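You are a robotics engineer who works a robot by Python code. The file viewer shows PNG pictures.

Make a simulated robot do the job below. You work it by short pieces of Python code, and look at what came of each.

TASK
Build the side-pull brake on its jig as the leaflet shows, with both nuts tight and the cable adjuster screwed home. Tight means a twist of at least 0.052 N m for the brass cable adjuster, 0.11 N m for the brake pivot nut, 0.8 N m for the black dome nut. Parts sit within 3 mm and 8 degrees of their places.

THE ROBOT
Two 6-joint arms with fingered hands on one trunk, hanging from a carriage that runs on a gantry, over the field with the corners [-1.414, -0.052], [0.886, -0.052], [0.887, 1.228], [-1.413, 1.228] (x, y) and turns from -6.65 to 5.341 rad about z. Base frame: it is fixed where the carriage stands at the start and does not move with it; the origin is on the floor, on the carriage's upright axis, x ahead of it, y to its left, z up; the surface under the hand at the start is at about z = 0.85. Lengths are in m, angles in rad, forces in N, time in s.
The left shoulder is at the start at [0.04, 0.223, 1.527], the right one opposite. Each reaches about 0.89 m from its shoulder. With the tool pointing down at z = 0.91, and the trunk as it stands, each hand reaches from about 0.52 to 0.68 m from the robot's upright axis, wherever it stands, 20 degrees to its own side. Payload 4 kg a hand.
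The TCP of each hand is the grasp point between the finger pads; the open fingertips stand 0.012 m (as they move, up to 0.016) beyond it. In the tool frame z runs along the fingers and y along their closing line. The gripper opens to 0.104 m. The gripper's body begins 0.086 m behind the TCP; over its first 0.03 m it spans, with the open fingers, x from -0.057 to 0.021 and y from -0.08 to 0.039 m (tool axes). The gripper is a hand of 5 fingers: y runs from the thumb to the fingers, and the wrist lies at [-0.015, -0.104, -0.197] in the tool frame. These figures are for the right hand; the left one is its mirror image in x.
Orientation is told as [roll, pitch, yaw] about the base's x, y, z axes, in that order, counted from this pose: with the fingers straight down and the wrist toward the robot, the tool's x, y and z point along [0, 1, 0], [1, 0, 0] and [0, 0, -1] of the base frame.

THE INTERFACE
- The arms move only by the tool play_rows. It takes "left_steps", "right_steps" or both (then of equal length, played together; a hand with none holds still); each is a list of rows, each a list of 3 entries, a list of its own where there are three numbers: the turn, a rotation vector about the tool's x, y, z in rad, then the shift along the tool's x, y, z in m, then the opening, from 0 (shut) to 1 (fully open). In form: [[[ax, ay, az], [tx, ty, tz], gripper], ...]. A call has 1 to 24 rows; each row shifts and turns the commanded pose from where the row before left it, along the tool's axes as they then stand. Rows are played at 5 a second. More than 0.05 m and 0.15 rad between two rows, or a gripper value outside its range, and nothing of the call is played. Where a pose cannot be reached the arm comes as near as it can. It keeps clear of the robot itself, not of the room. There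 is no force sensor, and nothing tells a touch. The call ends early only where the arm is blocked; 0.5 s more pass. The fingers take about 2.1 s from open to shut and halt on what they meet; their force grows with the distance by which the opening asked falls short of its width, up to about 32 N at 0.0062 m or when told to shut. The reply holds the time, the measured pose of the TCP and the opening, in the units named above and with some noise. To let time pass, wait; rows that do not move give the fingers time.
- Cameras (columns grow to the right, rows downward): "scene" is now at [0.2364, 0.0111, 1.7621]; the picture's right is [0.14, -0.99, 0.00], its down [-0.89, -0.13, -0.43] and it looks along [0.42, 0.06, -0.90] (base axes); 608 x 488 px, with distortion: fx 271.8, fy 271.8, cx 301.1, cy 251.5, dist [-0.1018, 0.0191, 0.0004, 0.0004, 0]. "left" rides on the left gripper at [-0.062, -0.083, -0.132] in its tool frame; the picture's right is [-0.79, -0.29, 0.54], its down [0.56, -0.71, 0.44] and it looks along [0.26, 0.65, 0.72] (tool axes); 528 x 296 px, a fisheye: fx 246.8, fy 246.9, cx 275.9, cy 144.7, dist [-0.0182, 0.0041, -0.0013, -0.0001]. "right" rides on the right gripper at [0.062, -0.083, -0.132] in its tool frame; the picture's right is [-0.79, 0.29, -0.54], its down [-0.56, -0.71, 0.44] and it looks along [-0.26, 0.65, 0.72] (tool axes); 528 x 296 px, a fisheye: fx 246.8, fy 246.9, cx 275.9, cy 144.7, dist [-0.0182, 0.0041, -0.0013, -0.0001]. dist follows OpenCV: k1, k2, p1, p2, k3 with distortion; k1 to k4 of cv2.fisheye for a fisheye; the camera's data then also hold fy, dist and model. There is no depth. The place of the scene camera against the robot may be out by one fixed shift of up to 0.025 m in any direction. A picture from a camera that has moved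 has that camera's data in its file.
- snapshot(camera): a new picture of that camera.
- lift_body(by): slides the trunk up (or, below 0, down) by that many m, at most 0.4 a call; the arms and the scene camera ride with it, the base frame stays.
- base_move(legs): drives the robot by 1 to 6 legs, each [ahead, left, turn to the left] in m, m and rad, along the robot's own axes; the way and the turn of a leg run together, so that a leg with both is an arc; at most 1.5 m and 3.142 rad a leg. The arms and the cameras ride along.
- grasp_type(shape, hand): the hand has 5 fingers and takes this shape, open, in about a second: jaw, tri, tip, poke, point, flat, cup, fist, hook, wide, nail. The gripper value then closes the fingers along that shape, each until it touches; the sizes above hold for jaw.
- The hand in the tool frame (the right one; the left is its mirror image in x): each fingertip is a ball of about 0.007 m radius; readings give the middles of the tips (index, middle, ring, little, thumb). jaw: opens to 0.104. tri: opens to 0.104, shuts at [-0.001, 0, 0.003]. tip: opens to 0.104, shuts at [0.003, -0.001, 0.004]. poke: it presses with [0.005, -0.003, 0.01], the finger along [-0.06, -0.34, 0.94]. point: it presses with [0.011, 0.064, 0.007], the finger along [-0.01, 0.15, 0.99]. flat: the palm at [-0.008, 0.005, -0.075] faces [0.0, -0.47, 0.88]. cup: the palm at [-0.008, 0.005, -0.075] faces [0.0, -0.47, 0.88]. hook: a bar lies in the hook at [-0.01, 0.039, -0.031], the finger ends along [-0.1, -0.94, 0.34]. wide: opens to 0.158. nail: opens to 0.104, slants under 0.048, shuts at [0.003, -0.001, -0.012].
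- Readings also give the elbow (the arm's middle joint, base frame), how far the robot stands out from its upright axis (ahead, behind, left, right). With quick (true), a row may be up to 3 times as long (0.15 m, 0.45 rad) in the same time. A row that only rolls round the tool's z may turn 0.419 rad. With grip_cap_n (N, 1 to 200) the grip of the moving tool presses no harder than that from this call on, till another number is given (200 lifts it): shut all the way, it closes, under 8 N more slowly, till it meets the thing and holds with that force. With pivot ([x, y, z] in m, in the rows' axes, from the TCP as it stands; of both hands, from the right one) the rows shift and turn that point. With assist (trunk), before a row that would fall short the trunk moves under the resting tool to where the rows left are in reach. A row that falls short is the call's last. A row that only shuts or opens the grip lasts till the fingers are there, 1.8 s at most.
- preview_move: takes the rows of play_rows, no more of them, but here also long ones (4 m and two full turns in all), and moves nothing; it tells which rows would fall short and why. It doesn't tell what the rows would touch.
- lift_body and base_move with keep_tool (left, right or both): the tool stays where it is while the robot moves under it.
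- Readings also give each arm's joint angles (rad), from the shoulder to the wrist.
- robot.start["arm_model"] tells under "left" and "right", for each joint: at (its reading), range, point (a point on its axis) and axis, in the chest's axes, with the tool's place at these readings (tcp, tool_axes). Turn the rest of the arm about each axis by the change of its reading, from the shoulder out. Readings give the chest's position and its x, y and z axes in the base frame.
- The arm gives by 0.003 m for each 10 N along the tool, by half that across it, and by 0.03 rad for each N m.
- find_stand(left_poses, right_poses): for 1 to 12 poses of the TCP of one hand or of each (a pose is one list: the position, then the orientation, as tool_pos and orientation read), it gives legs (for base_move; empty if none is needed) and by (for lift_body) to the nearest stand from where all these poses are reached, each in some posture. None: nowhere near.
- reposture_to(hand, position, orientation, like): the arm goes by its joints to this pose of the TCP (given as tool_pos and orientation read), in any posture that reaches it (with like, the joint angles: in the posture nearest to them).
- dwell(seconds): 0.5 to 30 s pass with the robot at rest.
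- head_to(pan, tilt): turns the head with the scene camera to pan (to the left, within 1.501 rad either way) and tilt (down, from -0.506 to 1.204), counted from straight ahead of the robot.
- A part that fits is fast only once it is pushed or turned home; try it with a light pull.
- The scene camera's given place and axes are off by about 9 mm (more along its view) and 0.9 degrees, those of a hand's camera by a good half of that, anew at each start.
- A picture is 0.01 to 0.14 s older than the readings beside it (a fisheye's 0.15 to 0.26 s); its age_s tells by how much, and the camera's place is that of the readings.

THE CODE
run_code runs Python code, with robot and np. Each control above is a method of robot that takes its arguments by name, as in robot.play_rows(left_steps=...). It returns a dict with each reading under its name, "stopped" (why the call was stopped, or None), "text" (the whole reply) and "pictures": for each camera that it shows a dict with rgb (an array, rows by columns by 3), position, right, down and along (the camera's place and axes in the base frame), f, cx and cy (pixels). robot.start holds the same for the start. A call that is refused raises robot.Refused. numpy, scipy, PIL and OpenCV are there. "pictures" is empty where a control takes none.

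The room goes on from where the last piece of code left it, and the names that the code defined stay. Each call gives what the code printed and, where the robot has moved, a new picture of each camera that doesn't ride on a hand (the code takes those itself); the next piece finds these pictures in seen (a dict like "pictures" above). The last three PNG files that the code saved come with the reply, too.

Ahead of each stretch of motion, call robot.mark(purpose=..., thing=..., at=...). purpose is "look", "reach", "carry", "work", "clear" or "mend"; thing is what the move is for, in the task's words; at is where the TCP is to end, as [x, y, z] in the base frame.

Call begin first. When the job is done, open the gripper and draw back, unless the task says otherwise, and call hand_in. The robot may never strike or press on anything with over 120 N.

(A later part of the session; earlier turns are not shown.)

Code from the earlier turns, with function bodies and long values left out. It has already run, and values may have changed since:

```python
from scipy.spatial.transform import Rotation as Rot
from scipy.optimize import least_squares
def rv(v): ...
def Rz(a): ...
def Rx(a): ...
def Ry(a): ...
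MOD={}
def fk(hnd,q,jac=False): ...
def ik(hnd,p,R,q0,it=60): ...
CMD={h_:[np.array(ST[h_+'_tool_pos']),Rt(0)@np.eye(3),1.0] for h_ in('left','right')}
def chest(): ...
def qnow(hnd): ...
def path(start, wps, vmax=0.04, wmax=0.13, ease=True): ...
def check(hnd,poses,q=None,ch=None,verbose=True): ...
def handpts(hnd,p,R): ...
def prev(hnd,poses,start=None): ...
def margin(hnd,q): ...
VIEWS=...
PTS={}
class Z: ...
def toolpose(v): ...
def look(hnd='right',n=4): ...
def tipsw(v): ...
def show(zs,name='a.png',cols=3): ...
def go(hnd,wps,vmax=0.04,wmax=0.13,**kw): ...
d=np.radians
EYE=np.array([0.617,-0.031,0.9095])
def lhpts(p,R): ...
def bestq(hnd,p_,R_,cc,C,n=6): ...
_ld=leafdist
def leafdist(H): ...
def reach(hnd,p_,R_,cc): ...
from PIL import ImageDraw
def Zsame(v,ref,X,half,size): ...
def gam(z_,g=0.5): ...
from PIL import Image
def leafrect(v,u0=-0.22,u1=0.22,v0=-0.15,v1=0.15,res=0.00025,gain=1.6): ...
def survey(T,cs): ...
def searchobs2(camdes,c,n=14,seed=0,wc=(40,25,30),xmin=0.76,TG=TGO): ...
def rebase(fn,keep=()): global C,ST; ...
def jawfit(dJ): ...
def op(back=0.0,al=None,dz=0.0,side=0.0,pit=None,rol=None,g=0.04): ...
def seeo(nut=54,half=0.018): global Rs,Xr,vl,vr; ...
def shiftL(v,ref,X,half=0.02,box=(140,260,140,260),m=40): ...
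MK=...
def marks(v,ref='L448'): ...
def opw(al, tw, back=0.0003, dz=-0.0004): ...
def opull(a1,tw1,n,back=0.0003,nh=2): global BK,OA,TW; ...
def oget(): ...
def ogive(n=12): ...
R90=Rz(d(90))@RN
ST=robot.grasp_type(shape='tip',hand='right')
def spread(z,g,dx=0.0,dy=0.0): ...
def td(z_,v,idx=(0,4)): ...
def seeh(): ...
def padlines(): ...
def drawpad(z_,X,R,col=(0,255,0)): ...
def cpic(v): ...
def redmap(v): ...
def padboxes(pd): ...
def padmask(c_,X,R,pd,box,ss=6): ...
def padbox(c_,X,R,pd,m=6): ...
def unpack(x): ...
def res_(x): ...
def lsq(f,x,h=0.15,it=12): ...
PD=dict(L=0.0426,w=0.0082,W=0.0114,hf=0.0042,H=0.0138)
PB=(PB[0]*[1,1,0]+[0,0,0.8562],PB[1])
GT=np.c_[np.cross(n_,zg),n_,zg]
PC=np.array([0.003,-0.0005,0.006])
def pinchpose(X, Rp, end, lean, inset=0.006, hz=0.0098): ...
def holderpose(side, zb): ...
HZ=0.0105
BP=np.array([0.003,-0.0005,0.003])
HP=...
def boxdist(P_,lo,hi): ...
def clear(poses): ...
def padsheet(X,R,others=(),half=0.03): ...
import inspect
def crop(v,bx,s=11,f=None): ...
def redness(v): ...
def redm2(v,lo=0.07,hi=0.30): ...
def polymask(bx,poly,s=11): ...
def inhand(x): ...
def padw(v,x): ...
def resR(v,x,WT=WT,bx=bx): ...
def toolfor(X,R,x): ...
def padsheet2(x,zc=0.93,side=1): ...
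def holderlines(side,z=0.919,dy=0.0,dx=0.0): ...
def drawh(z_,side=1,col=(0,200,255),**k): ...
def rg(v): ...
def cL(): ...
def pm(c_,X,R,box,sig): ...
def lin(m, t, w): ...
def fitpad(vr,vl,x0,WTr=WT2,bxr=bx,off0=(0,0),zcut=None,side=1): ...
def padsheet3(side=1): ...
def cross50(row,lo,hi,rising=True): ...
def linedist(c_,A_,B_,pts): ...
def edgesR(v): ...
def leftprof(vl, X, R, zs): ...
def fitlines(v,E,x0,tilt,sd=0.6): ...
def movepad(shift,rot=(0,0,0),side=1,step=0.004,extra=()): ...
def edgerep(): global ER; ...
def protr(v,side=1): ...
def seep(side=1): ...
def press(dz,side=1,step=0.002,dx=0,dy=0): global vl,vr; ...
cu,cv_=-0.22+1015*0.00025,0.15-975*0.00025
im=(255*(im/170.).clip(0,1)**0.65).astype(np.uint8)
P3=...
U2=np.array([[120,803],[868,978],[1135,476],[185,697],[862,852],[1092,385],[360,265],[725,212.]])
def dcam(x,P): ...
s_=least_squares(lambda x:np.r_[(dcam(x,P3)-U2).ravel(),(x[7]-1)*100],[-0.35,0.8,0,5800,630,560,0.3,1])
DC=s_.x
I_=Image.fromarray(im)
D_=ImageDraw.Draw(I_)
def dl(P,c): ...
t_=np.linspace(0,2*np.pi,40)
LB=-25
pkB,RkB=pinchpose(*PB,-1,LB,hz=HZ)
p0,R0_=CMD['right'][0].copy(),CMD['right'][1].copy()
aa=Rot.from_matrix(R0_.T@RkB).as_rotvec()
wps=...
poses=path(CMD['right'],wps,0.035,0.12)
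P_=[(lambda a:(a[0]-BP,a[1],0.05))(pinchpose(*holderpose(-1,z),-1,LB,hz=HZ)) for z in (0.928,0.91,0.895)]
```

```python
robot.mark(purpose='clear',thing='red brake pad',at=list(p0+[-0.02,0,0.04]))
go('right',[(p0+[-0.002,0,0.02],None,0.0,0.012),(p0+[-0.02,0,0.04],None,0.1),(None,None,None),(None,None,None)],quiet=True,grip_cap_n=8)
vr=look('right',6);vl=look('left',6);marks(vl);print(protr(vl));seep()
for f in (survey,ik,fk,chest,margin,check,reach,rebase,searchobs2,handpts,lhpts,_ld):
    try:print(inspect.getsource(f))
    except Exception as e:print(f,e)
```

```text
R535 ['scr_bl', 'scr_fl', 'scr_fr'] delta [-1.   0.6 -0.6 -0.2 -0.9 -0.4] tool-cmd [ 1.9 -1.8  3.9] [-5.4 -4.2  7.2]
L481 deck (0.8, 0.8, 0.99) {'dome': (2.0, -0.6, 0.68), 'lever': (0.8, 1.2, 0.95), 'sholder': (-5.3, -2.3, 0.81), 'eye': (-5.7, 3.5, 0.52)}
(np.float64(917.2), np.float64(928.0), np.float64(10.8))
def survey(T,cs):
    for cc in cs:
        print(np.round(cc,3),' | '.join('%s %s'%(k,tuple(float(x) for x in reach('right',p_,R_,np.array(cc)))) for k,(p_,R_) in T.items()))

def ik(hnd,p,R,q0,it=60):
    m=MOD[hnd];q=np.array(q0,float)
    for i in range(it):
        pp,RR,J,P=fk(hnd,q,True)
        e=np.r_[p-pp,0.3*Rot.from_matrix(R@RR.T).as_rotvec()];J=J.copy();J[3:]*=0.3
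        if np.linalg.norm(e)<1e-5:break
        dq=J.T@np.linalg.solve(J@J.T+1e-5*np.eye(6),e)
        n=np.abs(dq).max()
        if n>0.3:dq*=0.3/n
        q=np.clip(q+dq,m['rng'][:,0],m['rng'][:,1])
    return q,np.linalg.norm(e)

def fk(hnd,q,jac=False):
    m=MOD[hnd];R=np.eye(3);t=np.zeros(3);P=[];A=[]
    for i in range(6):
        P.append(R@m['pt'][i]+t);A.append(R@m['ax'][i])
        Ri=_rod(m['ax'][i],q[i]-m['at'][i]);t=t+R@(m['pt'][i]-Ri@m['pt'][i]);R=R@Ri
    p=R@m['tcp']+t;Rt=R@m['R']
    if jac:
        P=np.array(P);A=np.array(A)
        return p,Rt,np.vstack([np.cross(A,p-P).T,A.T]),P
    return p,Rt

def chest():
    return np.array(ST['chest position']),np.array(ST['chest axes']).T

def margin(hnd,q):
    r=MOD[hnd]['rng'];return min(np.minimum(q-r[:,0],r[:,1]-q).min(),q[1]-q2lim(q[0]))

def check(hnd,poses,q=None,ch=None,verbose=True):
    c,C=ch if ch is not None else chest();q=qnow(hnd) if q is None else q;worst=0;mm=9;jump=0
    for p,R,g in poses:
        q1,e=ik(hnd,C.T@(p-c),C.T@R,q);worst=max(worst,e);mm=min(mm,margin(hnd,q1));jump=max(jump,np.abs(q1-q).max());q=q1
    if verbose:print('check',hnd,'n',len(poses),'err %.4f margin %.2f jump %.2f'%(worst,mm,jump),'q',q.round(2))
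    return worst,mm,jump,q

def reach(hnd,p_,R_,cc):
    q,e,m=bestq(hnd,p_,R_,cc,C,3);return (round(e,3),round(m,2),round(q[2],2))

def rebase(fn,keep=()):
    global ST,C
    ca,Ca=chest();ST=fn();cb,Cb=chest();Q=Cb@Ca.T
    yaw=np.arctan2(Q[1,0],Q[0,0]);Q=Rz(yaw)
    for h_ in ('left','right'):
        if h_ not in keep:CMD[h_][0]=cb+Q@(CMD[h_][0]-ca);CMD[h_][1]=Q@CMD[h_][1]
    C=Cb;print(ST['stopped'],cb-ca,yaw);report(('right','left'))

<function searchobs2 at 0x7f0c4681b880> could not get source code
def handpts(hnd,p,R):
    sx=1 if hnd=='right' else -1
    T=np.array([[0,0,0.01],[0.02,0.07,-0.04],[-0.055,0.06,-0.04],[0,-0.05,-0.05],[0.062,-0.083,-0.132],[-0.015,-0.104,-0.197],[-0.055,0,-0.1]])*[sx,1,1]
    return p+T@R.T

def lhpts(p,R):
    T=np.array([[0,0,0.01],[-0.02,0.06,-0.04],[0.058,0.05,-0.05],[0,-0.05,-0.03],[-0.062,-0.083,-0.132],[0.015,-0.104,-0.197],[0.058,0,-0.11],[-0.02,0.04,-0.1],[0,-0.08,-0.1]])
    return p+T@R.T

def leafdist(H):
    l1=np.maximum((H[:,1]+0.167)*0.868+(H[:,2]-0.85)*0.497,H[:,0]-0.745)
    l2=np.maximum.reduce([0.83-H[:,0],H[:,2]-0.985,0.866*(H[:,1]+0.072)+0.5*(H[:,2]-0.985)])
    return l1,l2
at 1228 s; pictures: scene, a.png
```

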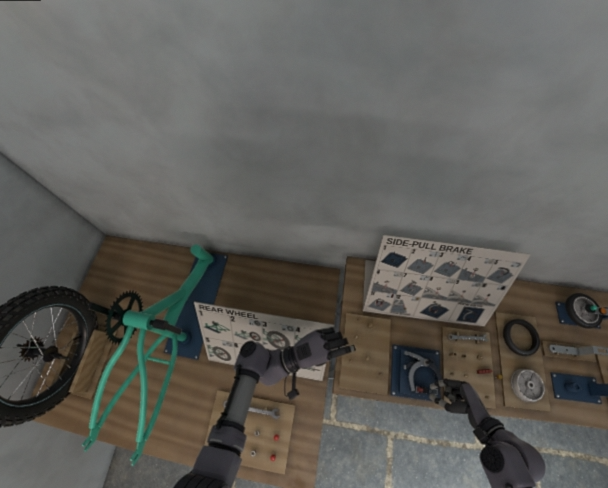

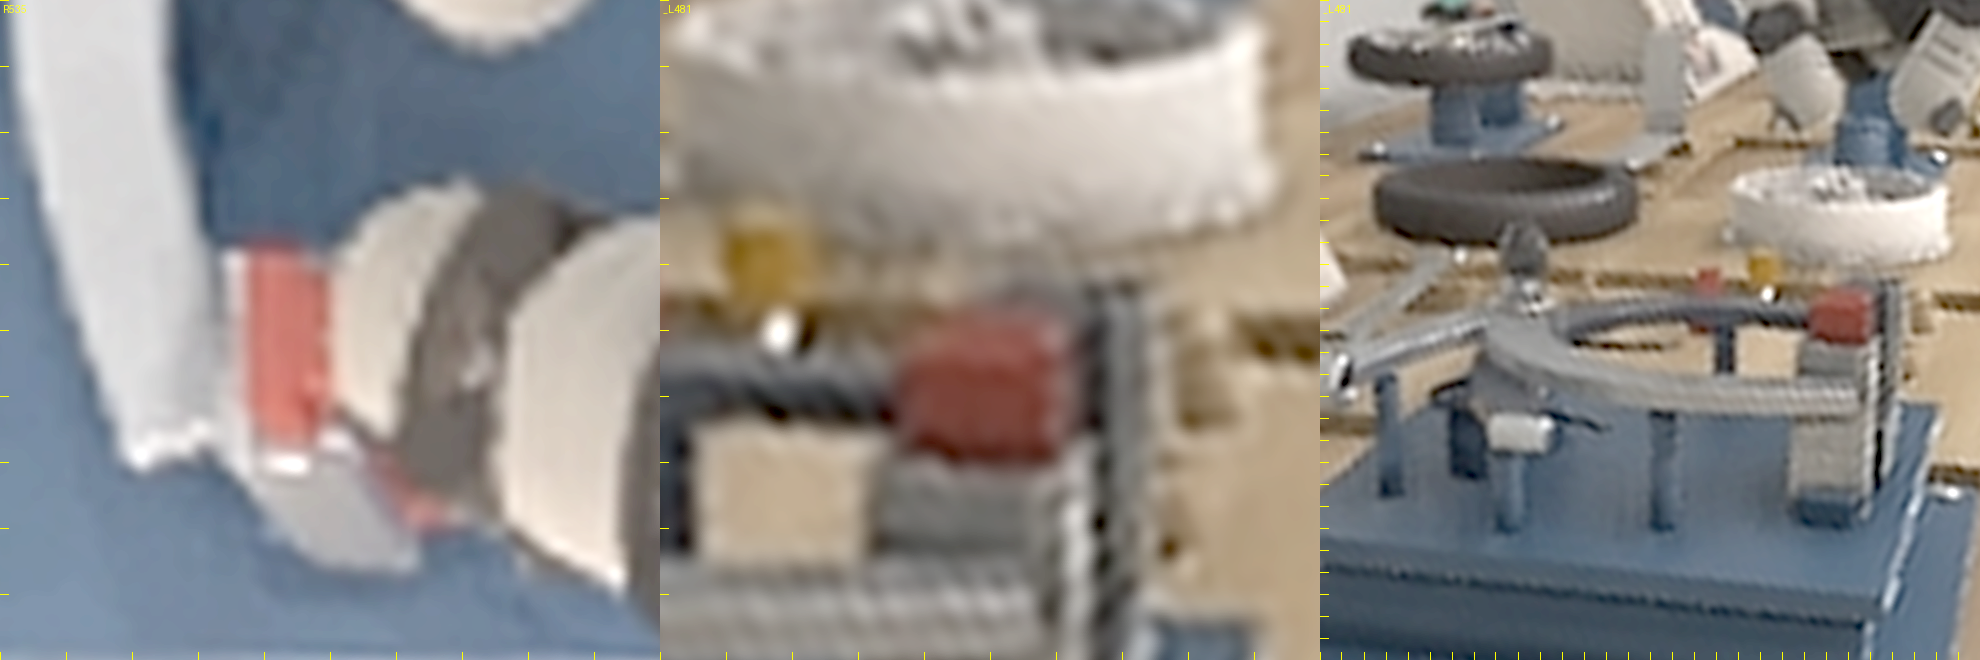

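```python
print(MK)
vl=look('left',12)
zs=[]
for X_ in ([0.612,-0.015,0.9],[0.5545,-0.012,0.905],[0.585,0.06,0.895]):
    zs.append([gam(Zsame(v,'L448',X_,0.028,620),0.75) for v in ('L472',vl)])
show([z[0] for z in zs]+[z[1] for z in zs],cols=3)
```

```text
{'dome': (array([ 0.5545, -0.0122,  0.927 ]), (150, 250, 130, 270)), 'lever': (array([0.617, 0.009, 0.903]), (150, 260, 100, 260)), 'sholder': (array([0.586, 0.066, 0.905]), (80, 320, 100, 300)), 'eye': (array([ 0.617 , -0.031 ,  0.9095]), (130, 270, 110, 290)), 'deck': (array([ 0.622 , -0.0465,  0.879 ]), (120, 280, 120, 280))}
at 1228 s; pictures: a.png
```

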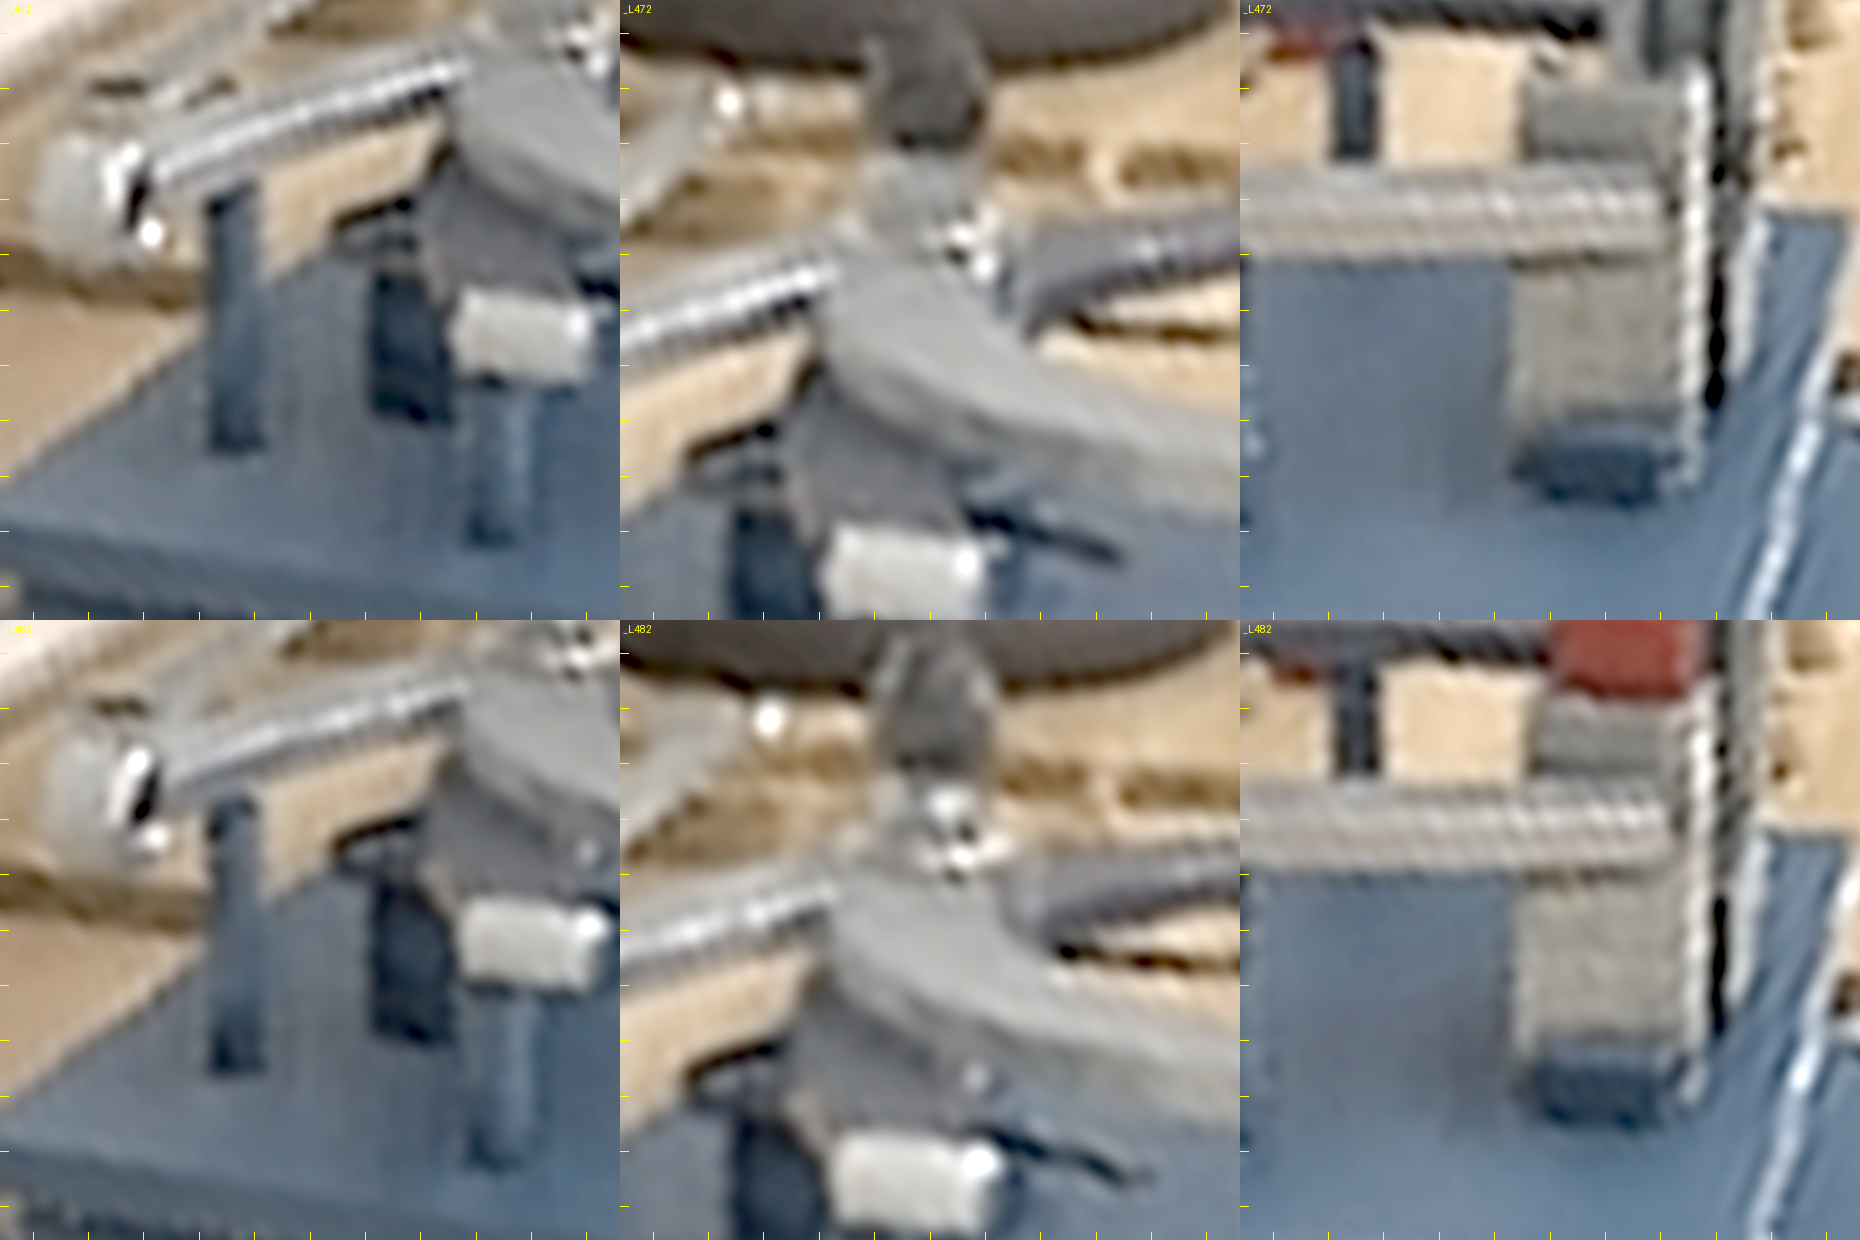

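```python
print(MOD['right']['rng'],MOD['left']['rng'],MOD['right']['pt'].round(3),R90,EYE)
print(qnow('right'),qnow('left'))
import time;t0=time.time();ik('right',np.array([0.4,-0.2,-0.6]),np.eye(3),qnow('right'));print(time.time()-t0)
show([gam(Z(v,[0.296,0.0,0.86],0.022,'side',490),0.7) for v in ('R74','R114','R521','R524')],cols=4)
```

```text
[[-1.1519  2.9671]
 [-0.4014  2.5656]
 [ 0.0349  2.5133]
 [-2.8623  2.8623]
 [-2.0071  2.0071]
 [-3.002   3.002 ]] [[-1.1519  2.9671]
 [-0.4014  2.5656]
 [ 0.0349  2.5133]
 [-2.8623  2.8623]
 [-2.0071  2.0071]
 [-3.002   3.002 ]] [[ 0.04  -0.152  0.   ]
 [ 0.04  -0.223  0.   ]
 [ 0.184 -0.234 -0.314]
 [ 0.282 -0.234 -0.281]
 [ 0.453 -0.295 -0.158]
 [ 0.486 -0.295 -0.202]] [[ 0.  1.  0.]
 [ 1. -0.  0.]
 [ 0.  0. -1.]] [ 0.617  -0.031   0.9095]
[-0.747  0.609  1.897  1.038 -0.403  0.365] [-0.236 -0.166  1.403  1.895 -1.274 -2.059]
0.02294778823852539
at 1228 s; pictures: a.png
```

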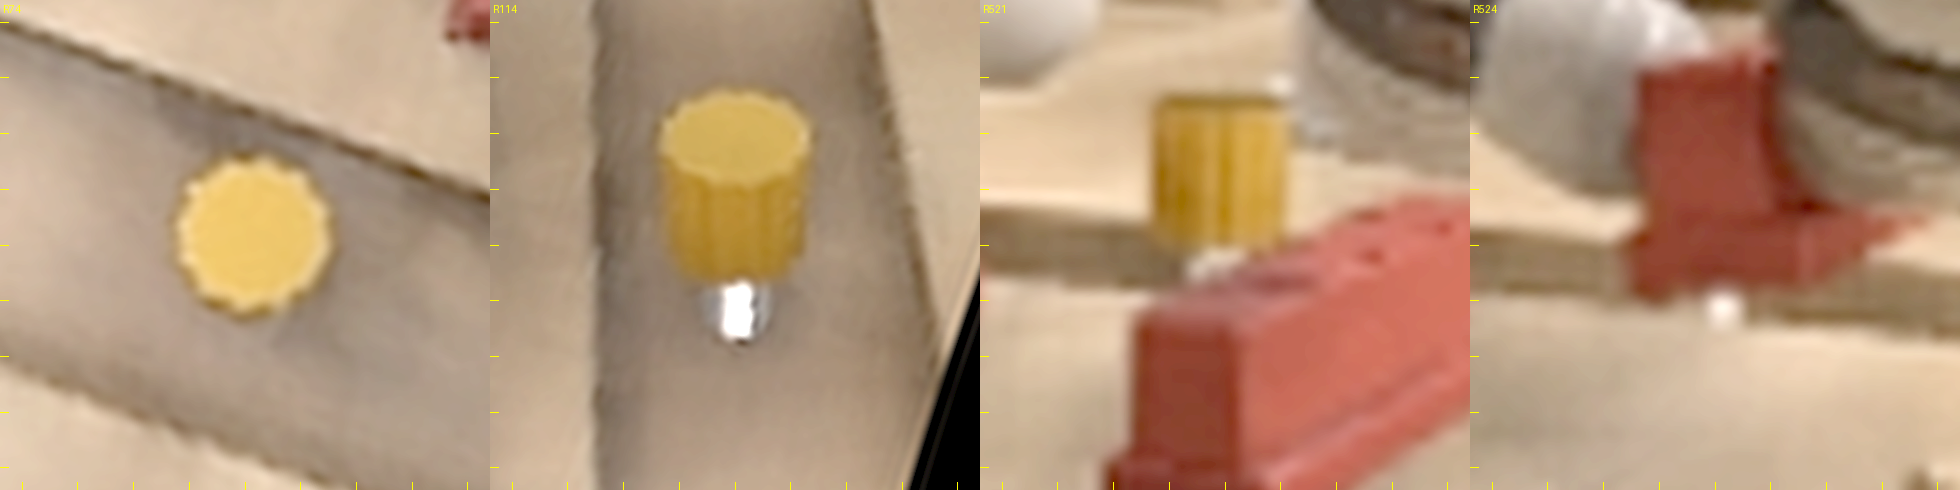

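```python
HEADC=np.array([0.615,-0.050,0.909])
def adjR(phi,al,flip=False):return Ry(d(phi))@Rx(d(al))@(Rz(np.pi) if flip else np.eye(3))@R90@GT.T
HR=np.array([0.0,0.004,0.004,0.004,0.01,0.004,0.004,0.004,0.0,0.0,0.016,0.016,0.04])
def envd(P_):
    l1,l2=leafdist(P_)
    return np.minimum.reduce([l1,l2,boxdist(P_,[0.499,-0.0465,0.8],[0.622,0.0825,0.881]),boxdist(P_,[0.51,-0.025,0.8],[0.60,0.075,0.912]),boxdist(P_,[0.548,-0.019,0.8],[0.561,-0.005,0.933]),boxdist(P_,[0.52,0.055,0.8],[0.588,0.075,0.928]),P_[:,2]-0.856])
for al in (15,25,35,45):
    print(al,[(ph,int(1000*(envd(HEADC-adjR(ph,al)@PC+HP@adjR(ph,al).T)-HR)[1:].min())) for ph in range(-80,91,10)])
def phirange(al,cc,hd,hnd='right'):
    Cc=Rz(hd);q0,e,m=bestq(hnd,HEADC-adjR(0,al)@PC,adjR(0,al),cc,Cc,2)
    if e>1e-3 or m<0.1:return None
    out=[]
    for s_ in (-1,1):
        q=q0;last=0
        for ph in range(10,100,10):
            R=adjR(s_*ph,al);q1,e=ik(hnd,Cc.T@(HEADC-R@PC-cc),Cc.T@R,q,25)
            if e>1e-3 or margin(hnd,q1)<0.08 or np.abs(q1-q).max()>0.6 or q1[2]<0.35:break
            P_=cc+fk(hnd,q1,True)[3]@Cc.T;A=np.linspace(P_[2],P_[4],6)
            if (envd(A)-0.05).min()<0.01:break
            q=q1;last=s_*ph
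        out.append(last)
    return out
t0=time.time();res=[]
for hd in (0,-0.4,-0.8,-1.2):
    for r_ in (0.35,0.45,0.55):
        for lat in (-0.1,0.05,0.2,0.35):
            for z in (1.3,1.4,1.5):
                cc=np.r_[(HEADC-Rz(hd)@np.array([r_,-lat,0]))[:2],z]
                if cc[1]<-0.05 or cc[0]>0.886:continue
                o=phirange(30,cc,hd)
                if o:res.append((o[1]-o[0],hd,r_,lat,cc.round(2).tolist(),o))
print(time.time()-t0)
for r in sorted(res,key=lambda a:-(min(a[5][1],70)-max(a[5][0],-50)))[:30]:print(r)
```

```text
15 [(-80, -73), (-70, -36), (-60, 2), (-50, 12), (-40, 16), (-30, 18), (-20, 21), (-10, 26), (0, 34), (10, 43), (20, 52), (30, 55), (40, 48), (50, 40), (60, 32), (70, 25), (80, 18), (90, 5)]
25 [(-80, -75), (-70, -39), (-60, -2), (-50, 21), (-40, 24), (-30, 27), (-20, 29), (-10, 34), (0, 41), (10, 47), (20, 46), (30, 44), (40, 42), (50, 36), (60, 29), (70, 22), (80, 17), (90, 5)]
35 [(-80, -77), (-70, -44), (-60, -25), (-50, -7), (-40, 9), (-30, 26), (-20, 38), (-10, 40), (0, 39), (10, 38), (20, 36), (30, 35), (40, 33), (50, 31), (60, 25), (70, 20), (80, 15), (90, 6)]
45 [(-80, -83), (-70, -69), (-60, -53), (-50, -37), (-40, -21), (-30, -5), (-20, 9), (-10, 22), (0, 31), (10, 30), (20, 29), (30, 28), (40, 28), (50, 25), (60, 21), (70, 17), (80, 14), (90, 6)]
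4.863203763961792
(120, -0.4, 0.35, 0.2, [0.37, 0.27, 1.5], [-40, 80])
(110, -0.4, 0.35, 0.35, [0.43, 0.41, 1.5], [-40, 70])
(110, -0.8, 0.45, 0.35, [0.55, 0.52, 1.4], [-40, 70])
(100, 0, 0.45, 0.35, [0.16, 0.3, 1.4], [-30, 70])
(100, -0.4, 0.45, 0.35, [0.34, 0.45, 1.4], [-40, 60])
(100, -0.8, 0.35, 0.35, [0.62, 0.44, 1.5], [-30, 70])
(100, 0, 0.35, 0.2, [0.26, 0.15, 1.5], [-20, 80])
(90, 0, 0.55, 0.2, [0.06, 0.15, 1.4], [-40, 50])
(90, 0, 0.55, 0.35, [0.06, 0.3, 1.3], [-40, 50])
(90, -0.4, 0.45, 0.2, [0.28, 0.31, 1.5], [-40, 50])
(90, -0.4, 0.45, 0.35, [0.34, 0.45, 1.5], [-40, 50])
(90, -0.4, 0.55, 0.35, [0.24, 0.49, 1.3], [-40, 50])
(90, -0.8, 0.45, 0.2, [0.44, 0.41, 1.5], [-40, 50])
(90, -0.8, 0.55, 0.35, [0.48, 0.59, 1.3], [-40, 50])
(100, -1.2, 0.35, 0.35, [0.81, 0.4, 1.5], [-20, 80])
(100, -1.2, 0.45, 0.35, [0.78, 0.5, 1.4], [-20, 80])
(80, 0, 0.35, 0.35, [0.26, 0.3, 1.5], [-10, 70])
(80, 0, 0.45, 0.2, [0.16, 0.15, 1.4], [-30, 50])
(80, 0, 0.45, 0.2, [0.16, 0.15, 1.5], [-20, 60])
(80, -0.4, 0.45, 0.2, [0.28, 0.31, 1.4], [-40, 40])
(80, -0.4, 0.55, 0.2, [0.19, 0.35, 1.4], [-40, 40])
(80, -0.4, 0.55, 0.35, [0.24, 0.49, 1.4], [-40, 40])
(80, -0.8, 0.35, 0.2, [0.51, 0.34, 1.5], [-40, 40])
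(80, -0.8, 0.45, 0.2, [0.44, 0.41, 1.4], [-40, 40])
(80, -0.8, 0.55, 0.2, [0.38, 0.48, 1.4], [-40, 40])
(80, -1.2, 0.45, 0.2, [0.64, 0.44, 1.4], [-40, 40])
(70, 0, 0.35, 0.2, [0.26, 0.15, 1.4], [-30, 40])
(70, 0, 0.35, 0.35, [0.26, 0.3, 1.4], [-20, 50])
(70, 0, 0.45, 0.35, [0.16, 0.3, 1.3], [-40, 30])
(70, 0, 0.45, 0.35, [0.16, 0.3, 1.5], [-20, 50])
at 1228 s; pictures: none, as the robot has not moved
```

```python
def okpose(P_,cc,hd,hnd='right',q=None,n=3):
    Cc=Rz(hd)
    if q is None:q,e,m=bestq(hnd,P_[0][0],P_[0][1],cc,Cc,n)
    w=check(hnd,[(p,R,0) for p,R in P_],q,(cc,Cc),False);return (w[1] if w[0]<1e-3 and w[3][2]>0.3 else -1),w[3]
def padB(lb):
    a=pinchpose(*PB,-1,lb,hz=HZ);return [(a[0]+[0,0,0.025],a[1]),a],[pinchpose(*holderpose(-1,z),-1,lb,hz=HZ) for z in (0.93,0.895)]
t0=time.time();res2=[]
for hd in (-0.4,-0.6,-0.8,-1.0,-1.2,-1.4,-1.57):
    for r_ in (0.3,0.375,0.45):
        for lat in (0.2,0.275,0.35,0.42):
            xy=(HEADC-Rz(hd)@np.array([r_,-lat,0]))[:2]
            if xy[0]>0.886:continue
            best=None
            for z in (1.35,1.42,1.49,1.55):
                o=phirange(25,np.r_[xy,z],hd)
                if o:
                    sc=min(o[1],70)-max(o[0],-50)
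                    if best is None or sc>best[0]:best=(sc,z,o)
            if best is None or best[0]<90:continue
            pb=[]
            for lb in (-25,-40):
                A,B=padB(lb)
                for z in (1.35,1.42,1.49,1.55):
                    m=min(okpose(A,np.r_[xy,z],hd,n=2)[0],okpose(B,np.r_[xy,z],hd,n=2)[0])
                    if m>0.08:pb.append((lb,z,round(float(m),2)))
            print(hd,r_,lat,xy.round(2),best,pb)
print(time.time()-t0)
```

```text
-0.4 0.3 0.275 [0.45 0.32] (120, 1.55, [-50, 70]) []
-0.4 0.3 0.35 [0.47 0.39] (110, 1.55, [-40, 70]) []
-0.4 0.3 0.42 [0.5  0.45] (110, 1.49, [-40, 80]) []
-0.4 0.375 0.2 [0.35 0.28] (120, 1.49, [-50, 70]) []
-0.4 0.375 0.275 [0.38 0.35] (120, 1.49, [-50, 70]) []
-0.4 0.375 0.35 [0.41 0.42] (120, 1.49, [-50, 70]) []
-0.4 0.375 0.42 [0.43 0.48] (100, 1.49, [-40, 60]) []
-0.4 0.45 0.2 [0.28 0.31] (120, 1.42, [-50, 70]) []
-0.4 0.45 0.275 [0.31 0.38] (120, 1.42, [-50, 70]) []
-0.4 0.45 0.35 [0.34 0.45] (110, 1.42, [-50, 60]) []
-0.4 0.45 0.42 [0.36 0.51] (110, 1.42, [-50, 60]) []
-0.6 0.3 0.2 [0.48 0.28] (90, 1.49, [-50, 40]) []
-0.6 0.3 0.275 [0.52 0.35] (120, 1.49, [-50, 80]) []
-0.6 0.3 0.35 [0.57 0.41] (120, 1.49, [-50, 80]) []
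-0.6 0.3 0.42 [0.6  0.47] (110, 1.49, [-40, 80]) []
-0.6 0.375 0.2 [0.42 0.33] (100, 1.55, [-40, 60]) []
-0.6 0.375 0.275 [0.46 0.39] (120, 1.49, [-50, 70]) []
-0.6 0.375 0.35 [0.5  0.45] (110, 1.49, [-40, 70]) []
-0.6 0.375 0.42 [0.54 0.51] (100, 1.42, [-50, 50]) []
-0.6 0.45 0.2 [0.36 0.37] (120, 1.42, [-50, 70]) []
-0.6 0.45 0.275 [0.4  0.43] (120, 1.42, [-50, 70]) []
-0.6 0.45 0.35 [0.44 0.49] (110, 1.42, [-50, 60]) []
-0.6 0.45 0.42 [0.48 0.55] (100, 1.42, [-40, 60]) []
-0.8 0.3 0.275 [0.6  0.36] (120, 1.49, [-50, 70]) []
-0.8 0.3 0.35 [0.66 0.41] (110, 1.49, [-40, 80]) []
-0.8 0.3 0.42 [0.71 0.46] (100, 1.49, [-30, 80]) [(-25, 1.55, 0.08)]
-0.8 0.375 0.275 [0.55 0.41] (120, 1.49, [-50, 70]) []
-0.8 0.375 0.35 [0.6  0.46] (110, 1.49, [-40, 70]) []
-0.8 0.375 0.42 [0.66 0.51] (110, 1.42, [-40, 80]) [(-25, 1.55, 0.09)]
-0.8 0.45 0.2 [0.44 0.41] (120, 1.42, [-50, 70]) []
-0.8 0.45 0.275 [0.5  0.46] (120, 1.42, [-50, 70]) []
-0.8 0.45 0.35 [0.55 0.52] (110, 1.42, [-40, 70]) []
-0.8 0.45 0.42 [0.6  0.57] (90, 1.42, [-30, 60]) [(-25, 1.55, 0.1), (-40, 1.49, 0.08)]
-1.0 0.3 0.275 [0.68 0.35] (100, 1.49, [-50, 50]) []
-1.0 0.3 0.35 [0.75 0.39] (110, 1.49, [-40, 80]) []
-1.0 0.3 0.42 [0.81 0.43] (100, 1.49, [-30, 80]) [(-25, 1.49, 0.13), (-40, 1.42, 0.13)]
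-1.0 0.375 0.275 [0.64 0.41] (110, 1.49, [-40, 80]) []
-1.0 0.375 0.35 [0.71 0.45] (100, 1.49, [-30, 80]) []
-1.0 0.375 0.42 [0.77 0.49] (100, 1.42, [-30, 80]) [(-25, 1.49, 0.14), (-40, 1.42, 0.13)]
-1.0 0.45 0.2 [0.54 0.44] (100, 1.49, [-40, 60]) []
-1.0 0.45 0.275 [0.6  0.48] (120, 1.42, [-50, 70]) []
-1.0 0.45 0.35 [0.67 0.52] (100, 1.42, [-30, 70]) []
-1.0 0.45 0.42 [0.73 0.56] (90, 1.42, [-20, 70]) [(-25, 1.42, 0.12), (-25, 1.49, 0.14)]
-1.2 0.3 0.275 [0.76 0.33] (90, 1.49, [-40, 50]) []
-1.2 0.3 0.35 [0.83 0.36] (100, 1.49, [-30, 80]) [(-25, 1.55, 0.09)]
-1.2 0.375 0.275 [0.74 0.4 ] (90, 1.55, [-20, 70]) []
-1.2 0.375 0.35 [0.81 0.43] (90, 1.49, [-20, 80]) []
-1.2 0.375 0.42 [0.87 0.45] (90, 1.42, [-20, 80]) [(-25, 1.42, 0.23), (-40, 1.35, 0.27)]
-1.2 0.45 0.275 [0.71 0.47] (110, 1.42, [-40, 80]) []
-1.2 0.45 0.35 [0.78 0.5 ] (90, 1.42, [-20, 80]) []
-1.4 0.45 0.275 [0.81 0.44] (90, 1.42, [-30, 60]) []
30.64016103744507
at 1228 s; pictures: none, as the robot has not moved
```

```python
c0,C0=chest();hd0=np.arctan2(C0[1,0],C0[0,0])
for z in (1.52,1.49,1.46,1.43,1.40,1.37):
    cc=np.r_[c0[:2],z];o=[]
    for lb in (-25,-35,-45):
        A,B=padB(lb);a,b=okpose(A,cc,hd0),okpose(B,cc,hd0);o.append((lb,round(float(a[0]),2),round(float(a[1][2]),2),round(float(b[0]),2)))
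    print(z,o,'left',round(float(okpose([(CMD['left'][0],CMD['left'][1])],cc,hd0,'left',qnow('left'))[0]),2))
print()
for hd in (-0.9,-1.0,-1.1,-1.2):
  for xy in ((0.76,0.44),(0.81,0.43),(0.81,0.48),(0.86,0.42),(0.86,0.47)):
    o=[]
    for z in (1.38,1.43,1.48):
        cc=np.r_[xy,z];A,B=padB(-40);a,b=okpose(A,cc,hd,n=2),okpose(B,cc,hd,n=2)
        o.append((z,round(float(a[0]),2),round(float(b[0]),2),round(float(okpose([(CMD['left'][0],CMD['left'][1])],cc,hd,'left',qnow('left'))[0]),2),phirange(25,cc,hd)))
    print(hd,xy,o)
```

```text
1.52 [(-25, 0.57, 0.61, 0.11), (-35, -1.0, 0.23, 0.11), (-45, -1.0, 0.17, 0.13)] left -0.0
1.49 [(-25, 0.89, 0.93, 0.09), (-35, -1.0, 0.66, 0.09), (-45, -1.0, 0.3, 0.1)] left -0.03
1.46 [(-25, 0.83, 1.12, 0.07), (-35, 0.73, 0.77, 0.06), (-45, -1.0, 0.32, 0.07)] left -0.07
1.43 [(-25, 0.72, 1.26, 0.04), (-35, 0.77, 0.99, 0.03), (-45, 0.3, 0.34, 0.02)] left -0.12
1.4 [(-25, 0.59, 1.37, 0.01), (-35, 0.65, 1.14, -0.01), (-45, 0.7, 0.81, -0.04)] left -0.17
1.37 [(-25, 0.22, 1.45, -0.03), (-35, 0.46, 1.25, -0.07), (-45, 0.57, 0.99, -0.11)] left -1.0

-0.9 (0.76, 0.44) [(1.38, -1.0, 0.02, -1.0, [-50, 40]), (1.43, 0.06, 0.06, -1.0, [-40, 50]), (1.48, 0.38, 0.09, -1.0, [-30, 80])]
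-0.9 (0.81, 0.43) [(1.38, -1.0, 0.19, -1.0, [-50, 30]), (1.43, 0.2, 0.19, -1.0, [-40, 50]), (1.48, -1.0, 0.2, -1.0, [-30, 80])]
-0.9 (0.81, 0.48) [(1.38, -1.0, 0.32, -1.0, [-40, 40]), (1.43, -1.0, 0.3, -1.0, [-30, 80]), (1.48, -1.0, 0.29, -1.0, [-20, 80])]
-0.9 (0.86, 0.42) [(1.38, -1.0, 0.18, -1.0, None), (1.43, -1.0, 0.23, -1.0, [-30, 60]), (1.48, -1.0, 0.3, -1.0, [-20, 80])]
-0.9 (0.86, 0.47) [(1.38, -1.0, 0.29, -1.0, [-40, 50]), (1.43, -1.0, 0.34, -1.0, [-20, 80]), (1.48, -1.0, 0.39, -1.0, [-10, 80])]
-1.0 (0.76, 0.44) [(1.38, -1.0, -0.05, -1.0, [-50, 30]), (1.43, 0.17, 0.01, -1.0, [-40, 40]), (1.48, 0.49, 0.05, -0.13, [-30, 80])]
-1.0 (0.81, 0.43) [(1.38, -1.0, 0.12, -1.0, [-50, 40]), (1.43, 0.29, 0.15, -1.0, [-40, 50]), (1.48, -1.0, 0.16, -1.0, [-30, 80])]
-1.0 (0.81, 0.48) [(1.38, 0.13, 0.25, -1.0, [-40, 40]), (1.43, -1.0, 0.24, -1.0, [-30, 80]), (1.48, -1.0, 0.24, -1.0, [-20, 80])]
-1.0 (0.86, 0.42) [(1.38, 0.12, 0.28, -1.0, [-40, 40]), (1.43, -1.0, 0.29, -1.0, [-30, 50]), (1.48, -1.0, 0.28, -1.0, [-20, 80])]
-1.0 (0.86, 0.47) [(1.38, -1.0, 0.38, -1.0, [-30, 40]), (1.43, -1.0, 0.38, -1.0, [-20, 80]), (1.48, -1.0, 0.35, -1.0, [-10, 80])]
-1.1 (0.76, 0.44) [(1.38, -1.0, -0.12, -0.19, [-50, 20]), (1.43, 0.34, -0.05, -0.14, [-40, 80]), (1.48, 0.1, -0.0, -0.09, [-30, 80])]
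-1.1 (0.81, 0.43) [(1.38, 0.01, 0.05, -1.0, [-50, 30]), (1.43, 0.43, 0.09, -1.0, [-40, 40]), (1.48, -1.0, 0.12, -0.18, [-30, 80])]
-1.1 (0.81, 0.48) [(1.38, 0.34, 0.16, -1.0, [-40, 30]), (1.43, 0.13, 0.17, -1.0, [-30, 80]), (1.48, -1.0, 0.19, -0.05, [-10, 80])]
-1.1 (0.86, 0.42) [(1.38, 0.24, 0.25, -1.0, [-40, 40]), (1.43, -1.0, 0.25, -1.0, [-30, 50]), (1.48, -1.0, 0.25, -1.0, [-20, 80])]
-1.1 (0.86, 0.47) [(1.38, -1.0, 0.34, -1.0, [-30, 40]), (1.43, -1.0, 0.32, -1.0, [-20, 80]), (1.48, -1.0, 0.31, -1.0, [-10, 80])]
-1.2 (0.76, 0.44) [(1.38, 0.19, -0.2, -0.1, [-50, 20]), (1.43, 0.1, -0.12, -0.06, [-40, 80]), (1.48, 0.41, -0.05, -0.02, [-30, 80])]
-1.2 (0.81, 0.43) [(1.38, 0.27, -0.03, -1.0, [-50, 20]), (1.43, 0.11, 0.03, -0.17, [-30, 80]), (1.48, -1.0, 0.07, -0.12, [-20, 80])]
-1.2 (0.81, 0.48) [(1.38, 0.08, 0.06, -0.21, [-30, 20]), (1.43, 0.42, 0.1, -0.16, [-20, 80]), (1.48, -1.0, 0.12, -0.08, [-10, 70])]
-1.2 (0.86, 0.42) [(1.38, 0.44, 0.17, -1.0, [-40, 30]), (1.43, -1.0, 0.19, -1.0, [-30, 80]), (1.48, -1.0, 0.21, -0.21, [-20, 80])]
-1.2 (0.86, 0.47) [(1.38, 0.23, 0.25, -1.0, [-30, 30]), (1.43, -1.0, 0.25, -1.0, [-20, 80]), (1.48, -1.0, 0.26, -0.18, [-10, 80])]
at 1228 s; pictures: none, as the robot has not moved
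```

```python
Hl=lhpts(CMD['left'][0]+[0,0,-0.03],CMD['left'][1]);print(Hl.round(3));print([a.round(3) for a in leafdist(Hl)])
p0,R0_=CMD['right'][0].copy(),CMD['right'][1].copy();aa=Rot.from_matrix(R0_.T@RkB).as_rotvec()
wps=[(np.array([0.43,0.025,0.965]),R0_@rv(0.65*aa),0.15),(pkB-BP+[0.0,0,0.05],RkB,0.15,0.025)]
poses=path(CMD['right'],wps,0.035,0.12);print(len(poses),check('right',poses,verbose=False));clear(poses);print(prev('right',poses))
print(okpose([(pkB-BP+[0,0,0.02],RkB),(pkB-BP,RkB)],c0-[0,0,0.03],hd0))
```

```text
[[ 0.792 -0.014  1.014]
 [ 0.811  0.012  1.088]
 [ 0.855 -0.053  1.077]
 [ 0.84   0.01   0.98 ]
 [ 0.912  0.111  0.984]
 [ 1.006  0.07   0.981]
 [ 0.921 -0.021  1.049]
 [ 0.869  0.039  1.088]
 [ 0.909  0.042  0.974]]
[array([0.2  , 0.259, 0.198, 0.204, 0.294, 0.261, 0.211, 0.282, 0.229]), array([0.065, 0.125, 0.092, 0.069, 0.158, 0.121, 0.076, 0.148, 0.093])]
10 (np.float64(7.182481300945473e-07), np.float64(0.42985547842317995), np.float64(0.20661794880450102), array([-0.0259,  0.7911,  0.8041,  1.8585, -0.8536, -0.9151]))
to brake [0.037 0.083 0.116 0.099 0.163 0.06  0.067 0.079 0.1   0.147 0.205 0.23  0.245] 
lowest [0.909 0.96  0.997 0.969 1.033 0.94  0.939 0.94  0.964 1.005 1.069 1.092 1.096]
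every row is in reach
(np.float64(0.468675695842529), array([ 0.1606,  0.7389,  0.5036,  1.8435, -0.9353, -1.1057]))
at 1228 s; pictures: scene
```

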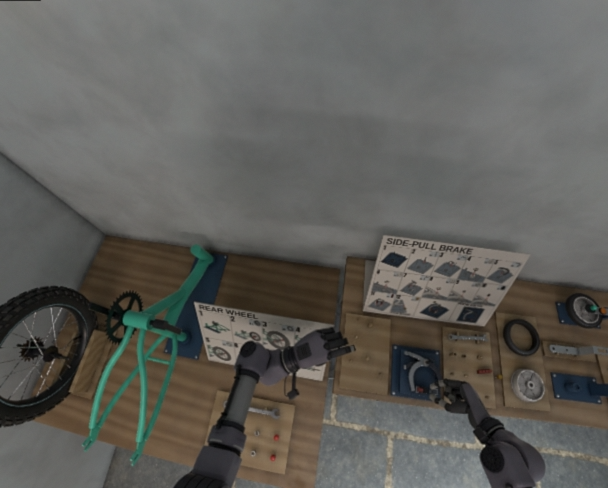

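```python
robot.mark(purpose='reach',thing='second red brake pad',at=list(pkB-BP))
wps=[(np.array([0.43,0.025,0.965]),R0_@rv(0.65*aa),0.15),(pkB-BP+[0.0,0,0.056],RkB,0.15,0.025)]
go('right',wps,0.035,0.12,quiet=True)
rebase(lambda:robot.lift_body(by=-0.035))
vr=look('right',8)
pp,RR=toolpose(vr);print('pinch centre now',pp+RR@PC,'goal',pkB+RkB@PC,tipsw(vr)[[0,4]].round(4))
show([drawpad(gam(Z(vr,PB[0],0.035,'top',660),0.7),*PB),td(gam(Z(vr,pkB+RkB@PC+[0,0,0.01],0.04,'side',660),0.7),vr),gam(Z(vr,[0.296,0,0.865],0.03,'side',660),0.7)],cols=3)
```

```text
None [-0.0015  0.0021 -0.0345] 0.0
right t 1231.5 cmd [ 0.3184 -0.013   0.8893] meas-cmd mm [ 4.4 -4.7  3.5] rot mrad [-7. -4.  6.] w 0.0165 chest z 1.5145 stopped None
left t 1231.5 cmd [ 0.7994 -0.008   1.0128] meas-cmd mm [ 3.5 -3.   1.6] rot mrad [11. -1. 10.] w 0.0202 chest z 1.5145 stopped None
R536 ['scr_br', 'scr_fr'] delta [-0.3  0.7 -0.4 -0.4 -0.3 -0.3] tool-cmd [ 3.9 -5.2  3.4] [-6.5 -3.8  7.2]
pinch centre now [ 0.3277 -0.018   0.8886] goal [ 0.3282 -0.0154  0.8667] [[ 0.3292 -0.0334  0.8915]
 [ 0.3242 -0.0036  0.8897]]
at 1232 s; pictures: scene, a.png
```

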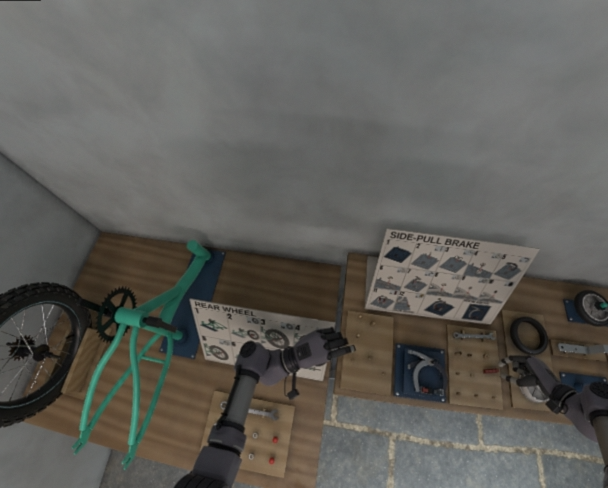

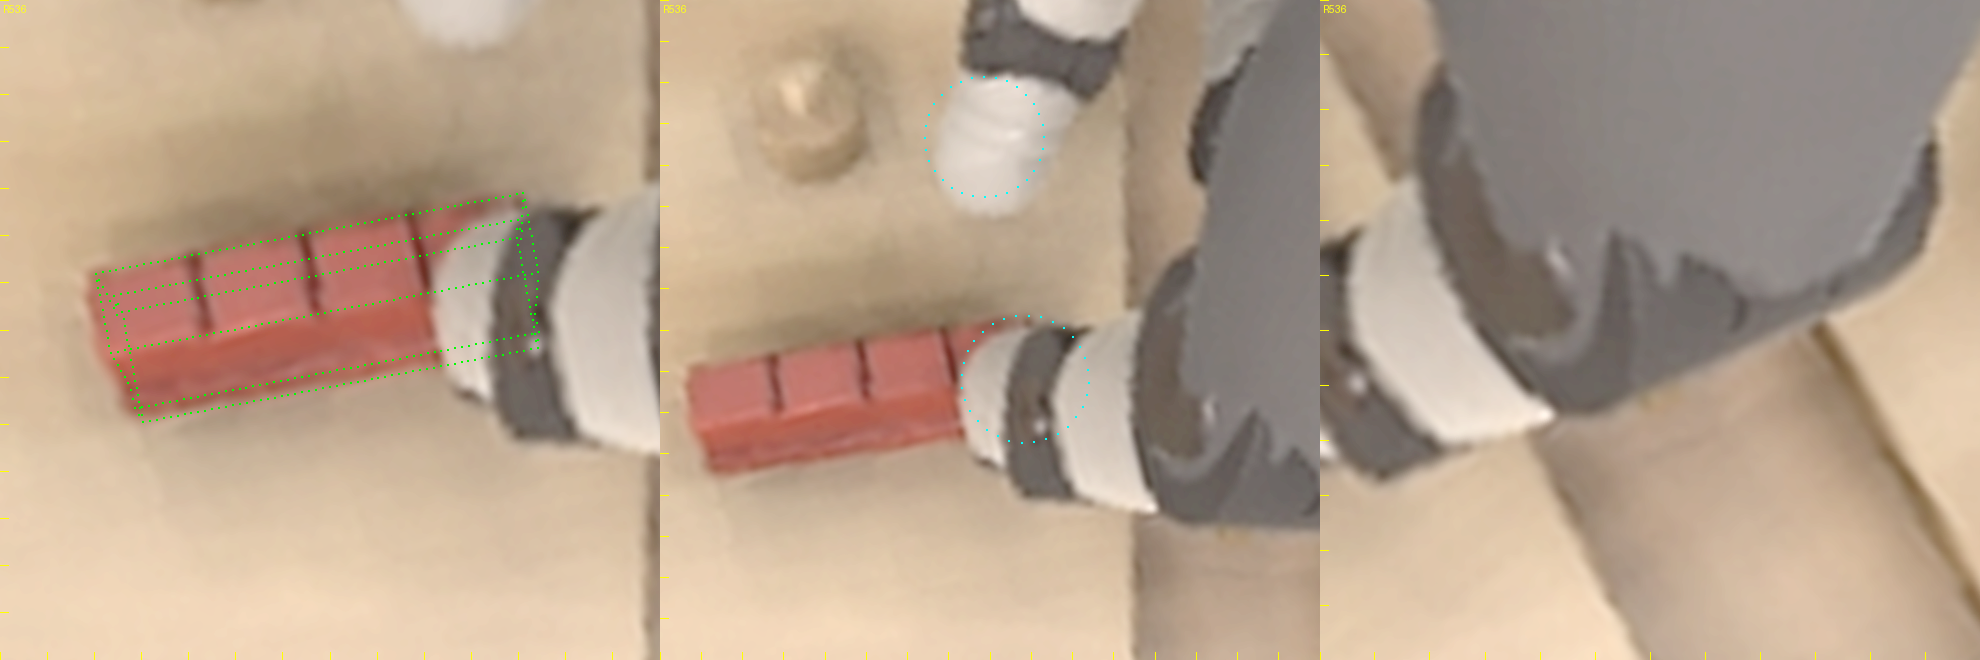

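```python
PD['L']=0.044;PB=(PB[0]+PB[1][:,0]*0.0007,PB[1])
p_=CMD['right'][0]+[0.0008,0.0028,-0.0208]
go('right',[(p_,None,None,0.008),(None,None,None),(None,None,None)],quiet=True)
vr=look('right',8)
pp,RR=toolpose(vr);print('pinch centre now',pp+RR@PC,'goal',pkB+RkB@PC,tipsw(vr)[[0,4]].round(4))
show([drawpad(gam(Z(vr,PB[0],0.035,'top',660),0.7),*PB),td(gam(Z(vr,pkB+RkB@PC,0.03,'side',660),0.7),vr)],cols=2)
```

```text
R537 ['scr_br', 'scr_fr'] delta [-0.2  1.4 -0.5 -0.7 -0.3 -0.7] tool-cmd [ 4.7 -5.7  3.3] [-7.4 -4.   7. ]
pinch centre now [ 0.3292 -0.0157  0.8677] goal [ 0.3282 -0.0154  0.8667] [[ 0.3308 -0.0311  0.8707]
 [ 0.3257 -0.0013  0.8688]]
at 1233 s; pictures: scene, a.png
```

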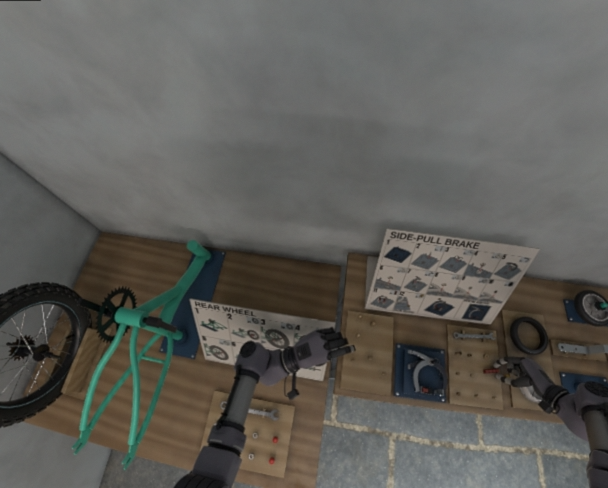

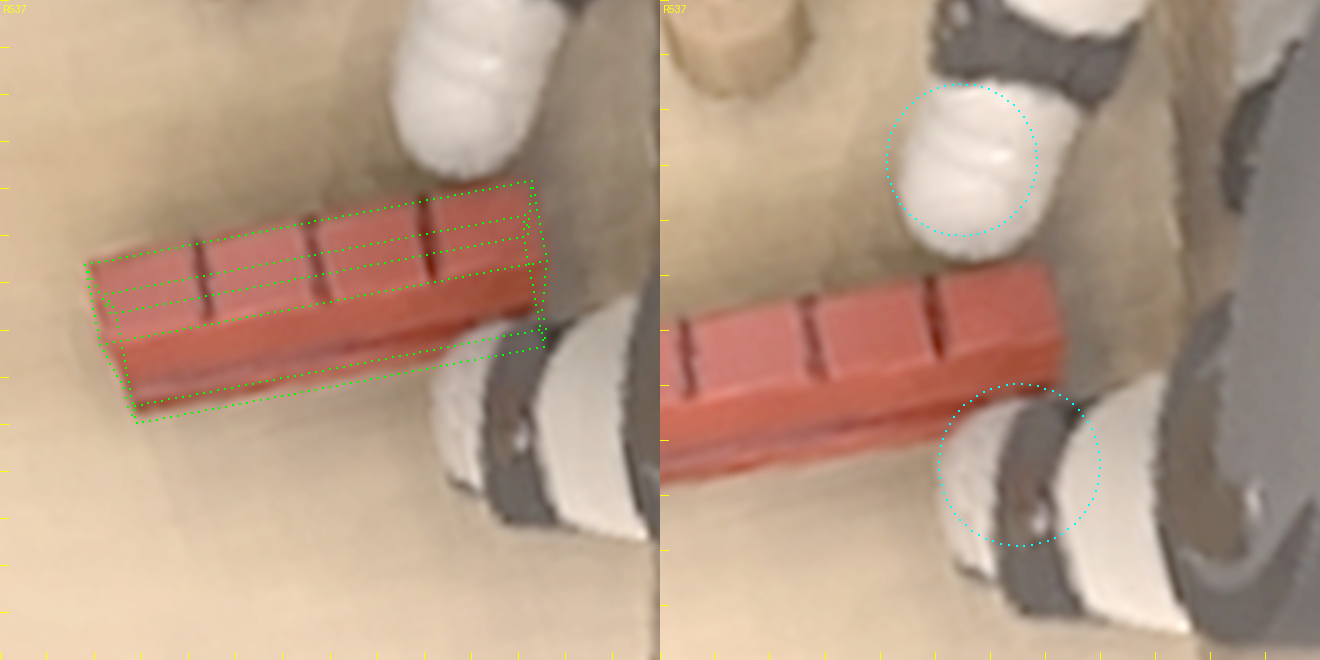

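```python
p_=CMD['right'][0]+[-0.0005,-0.0003,-0.0014]
go('right',[(p_,None,0.12),(None,None,0.02),(None,None,None),(None,None,None)],quiet=True,grip_cap_n=8)
vr=look('right',8)
pp,RR=toolpose(vr);print('pinch centre now',pp+RR@PC,ST['right_width'],VIEWS[vr][1]['tips'][[0,4]])
show([drawpad(gam(Z(vr,PB[0],0.035,'top',660),0.7),*PB),td(gam(Z(vr,pkB+RkB@PC,0.03,'side',660),0.7),vr)],cols=2)
```

```text
R538 [] delta [0. 0. 0. 0. 0. 0.] tool-cmd [ 6.3 -4.9  3.6] [-6.2 -8.6  8.3]
pinch centre now [ 0.3303 -0.0152  0.8666] 0.0094 [[ 0.0056  0.0085  0.0028]
 [-0.0007 -0.009   0.0025]]
at 1235 s; pictures: scene, a.png
```

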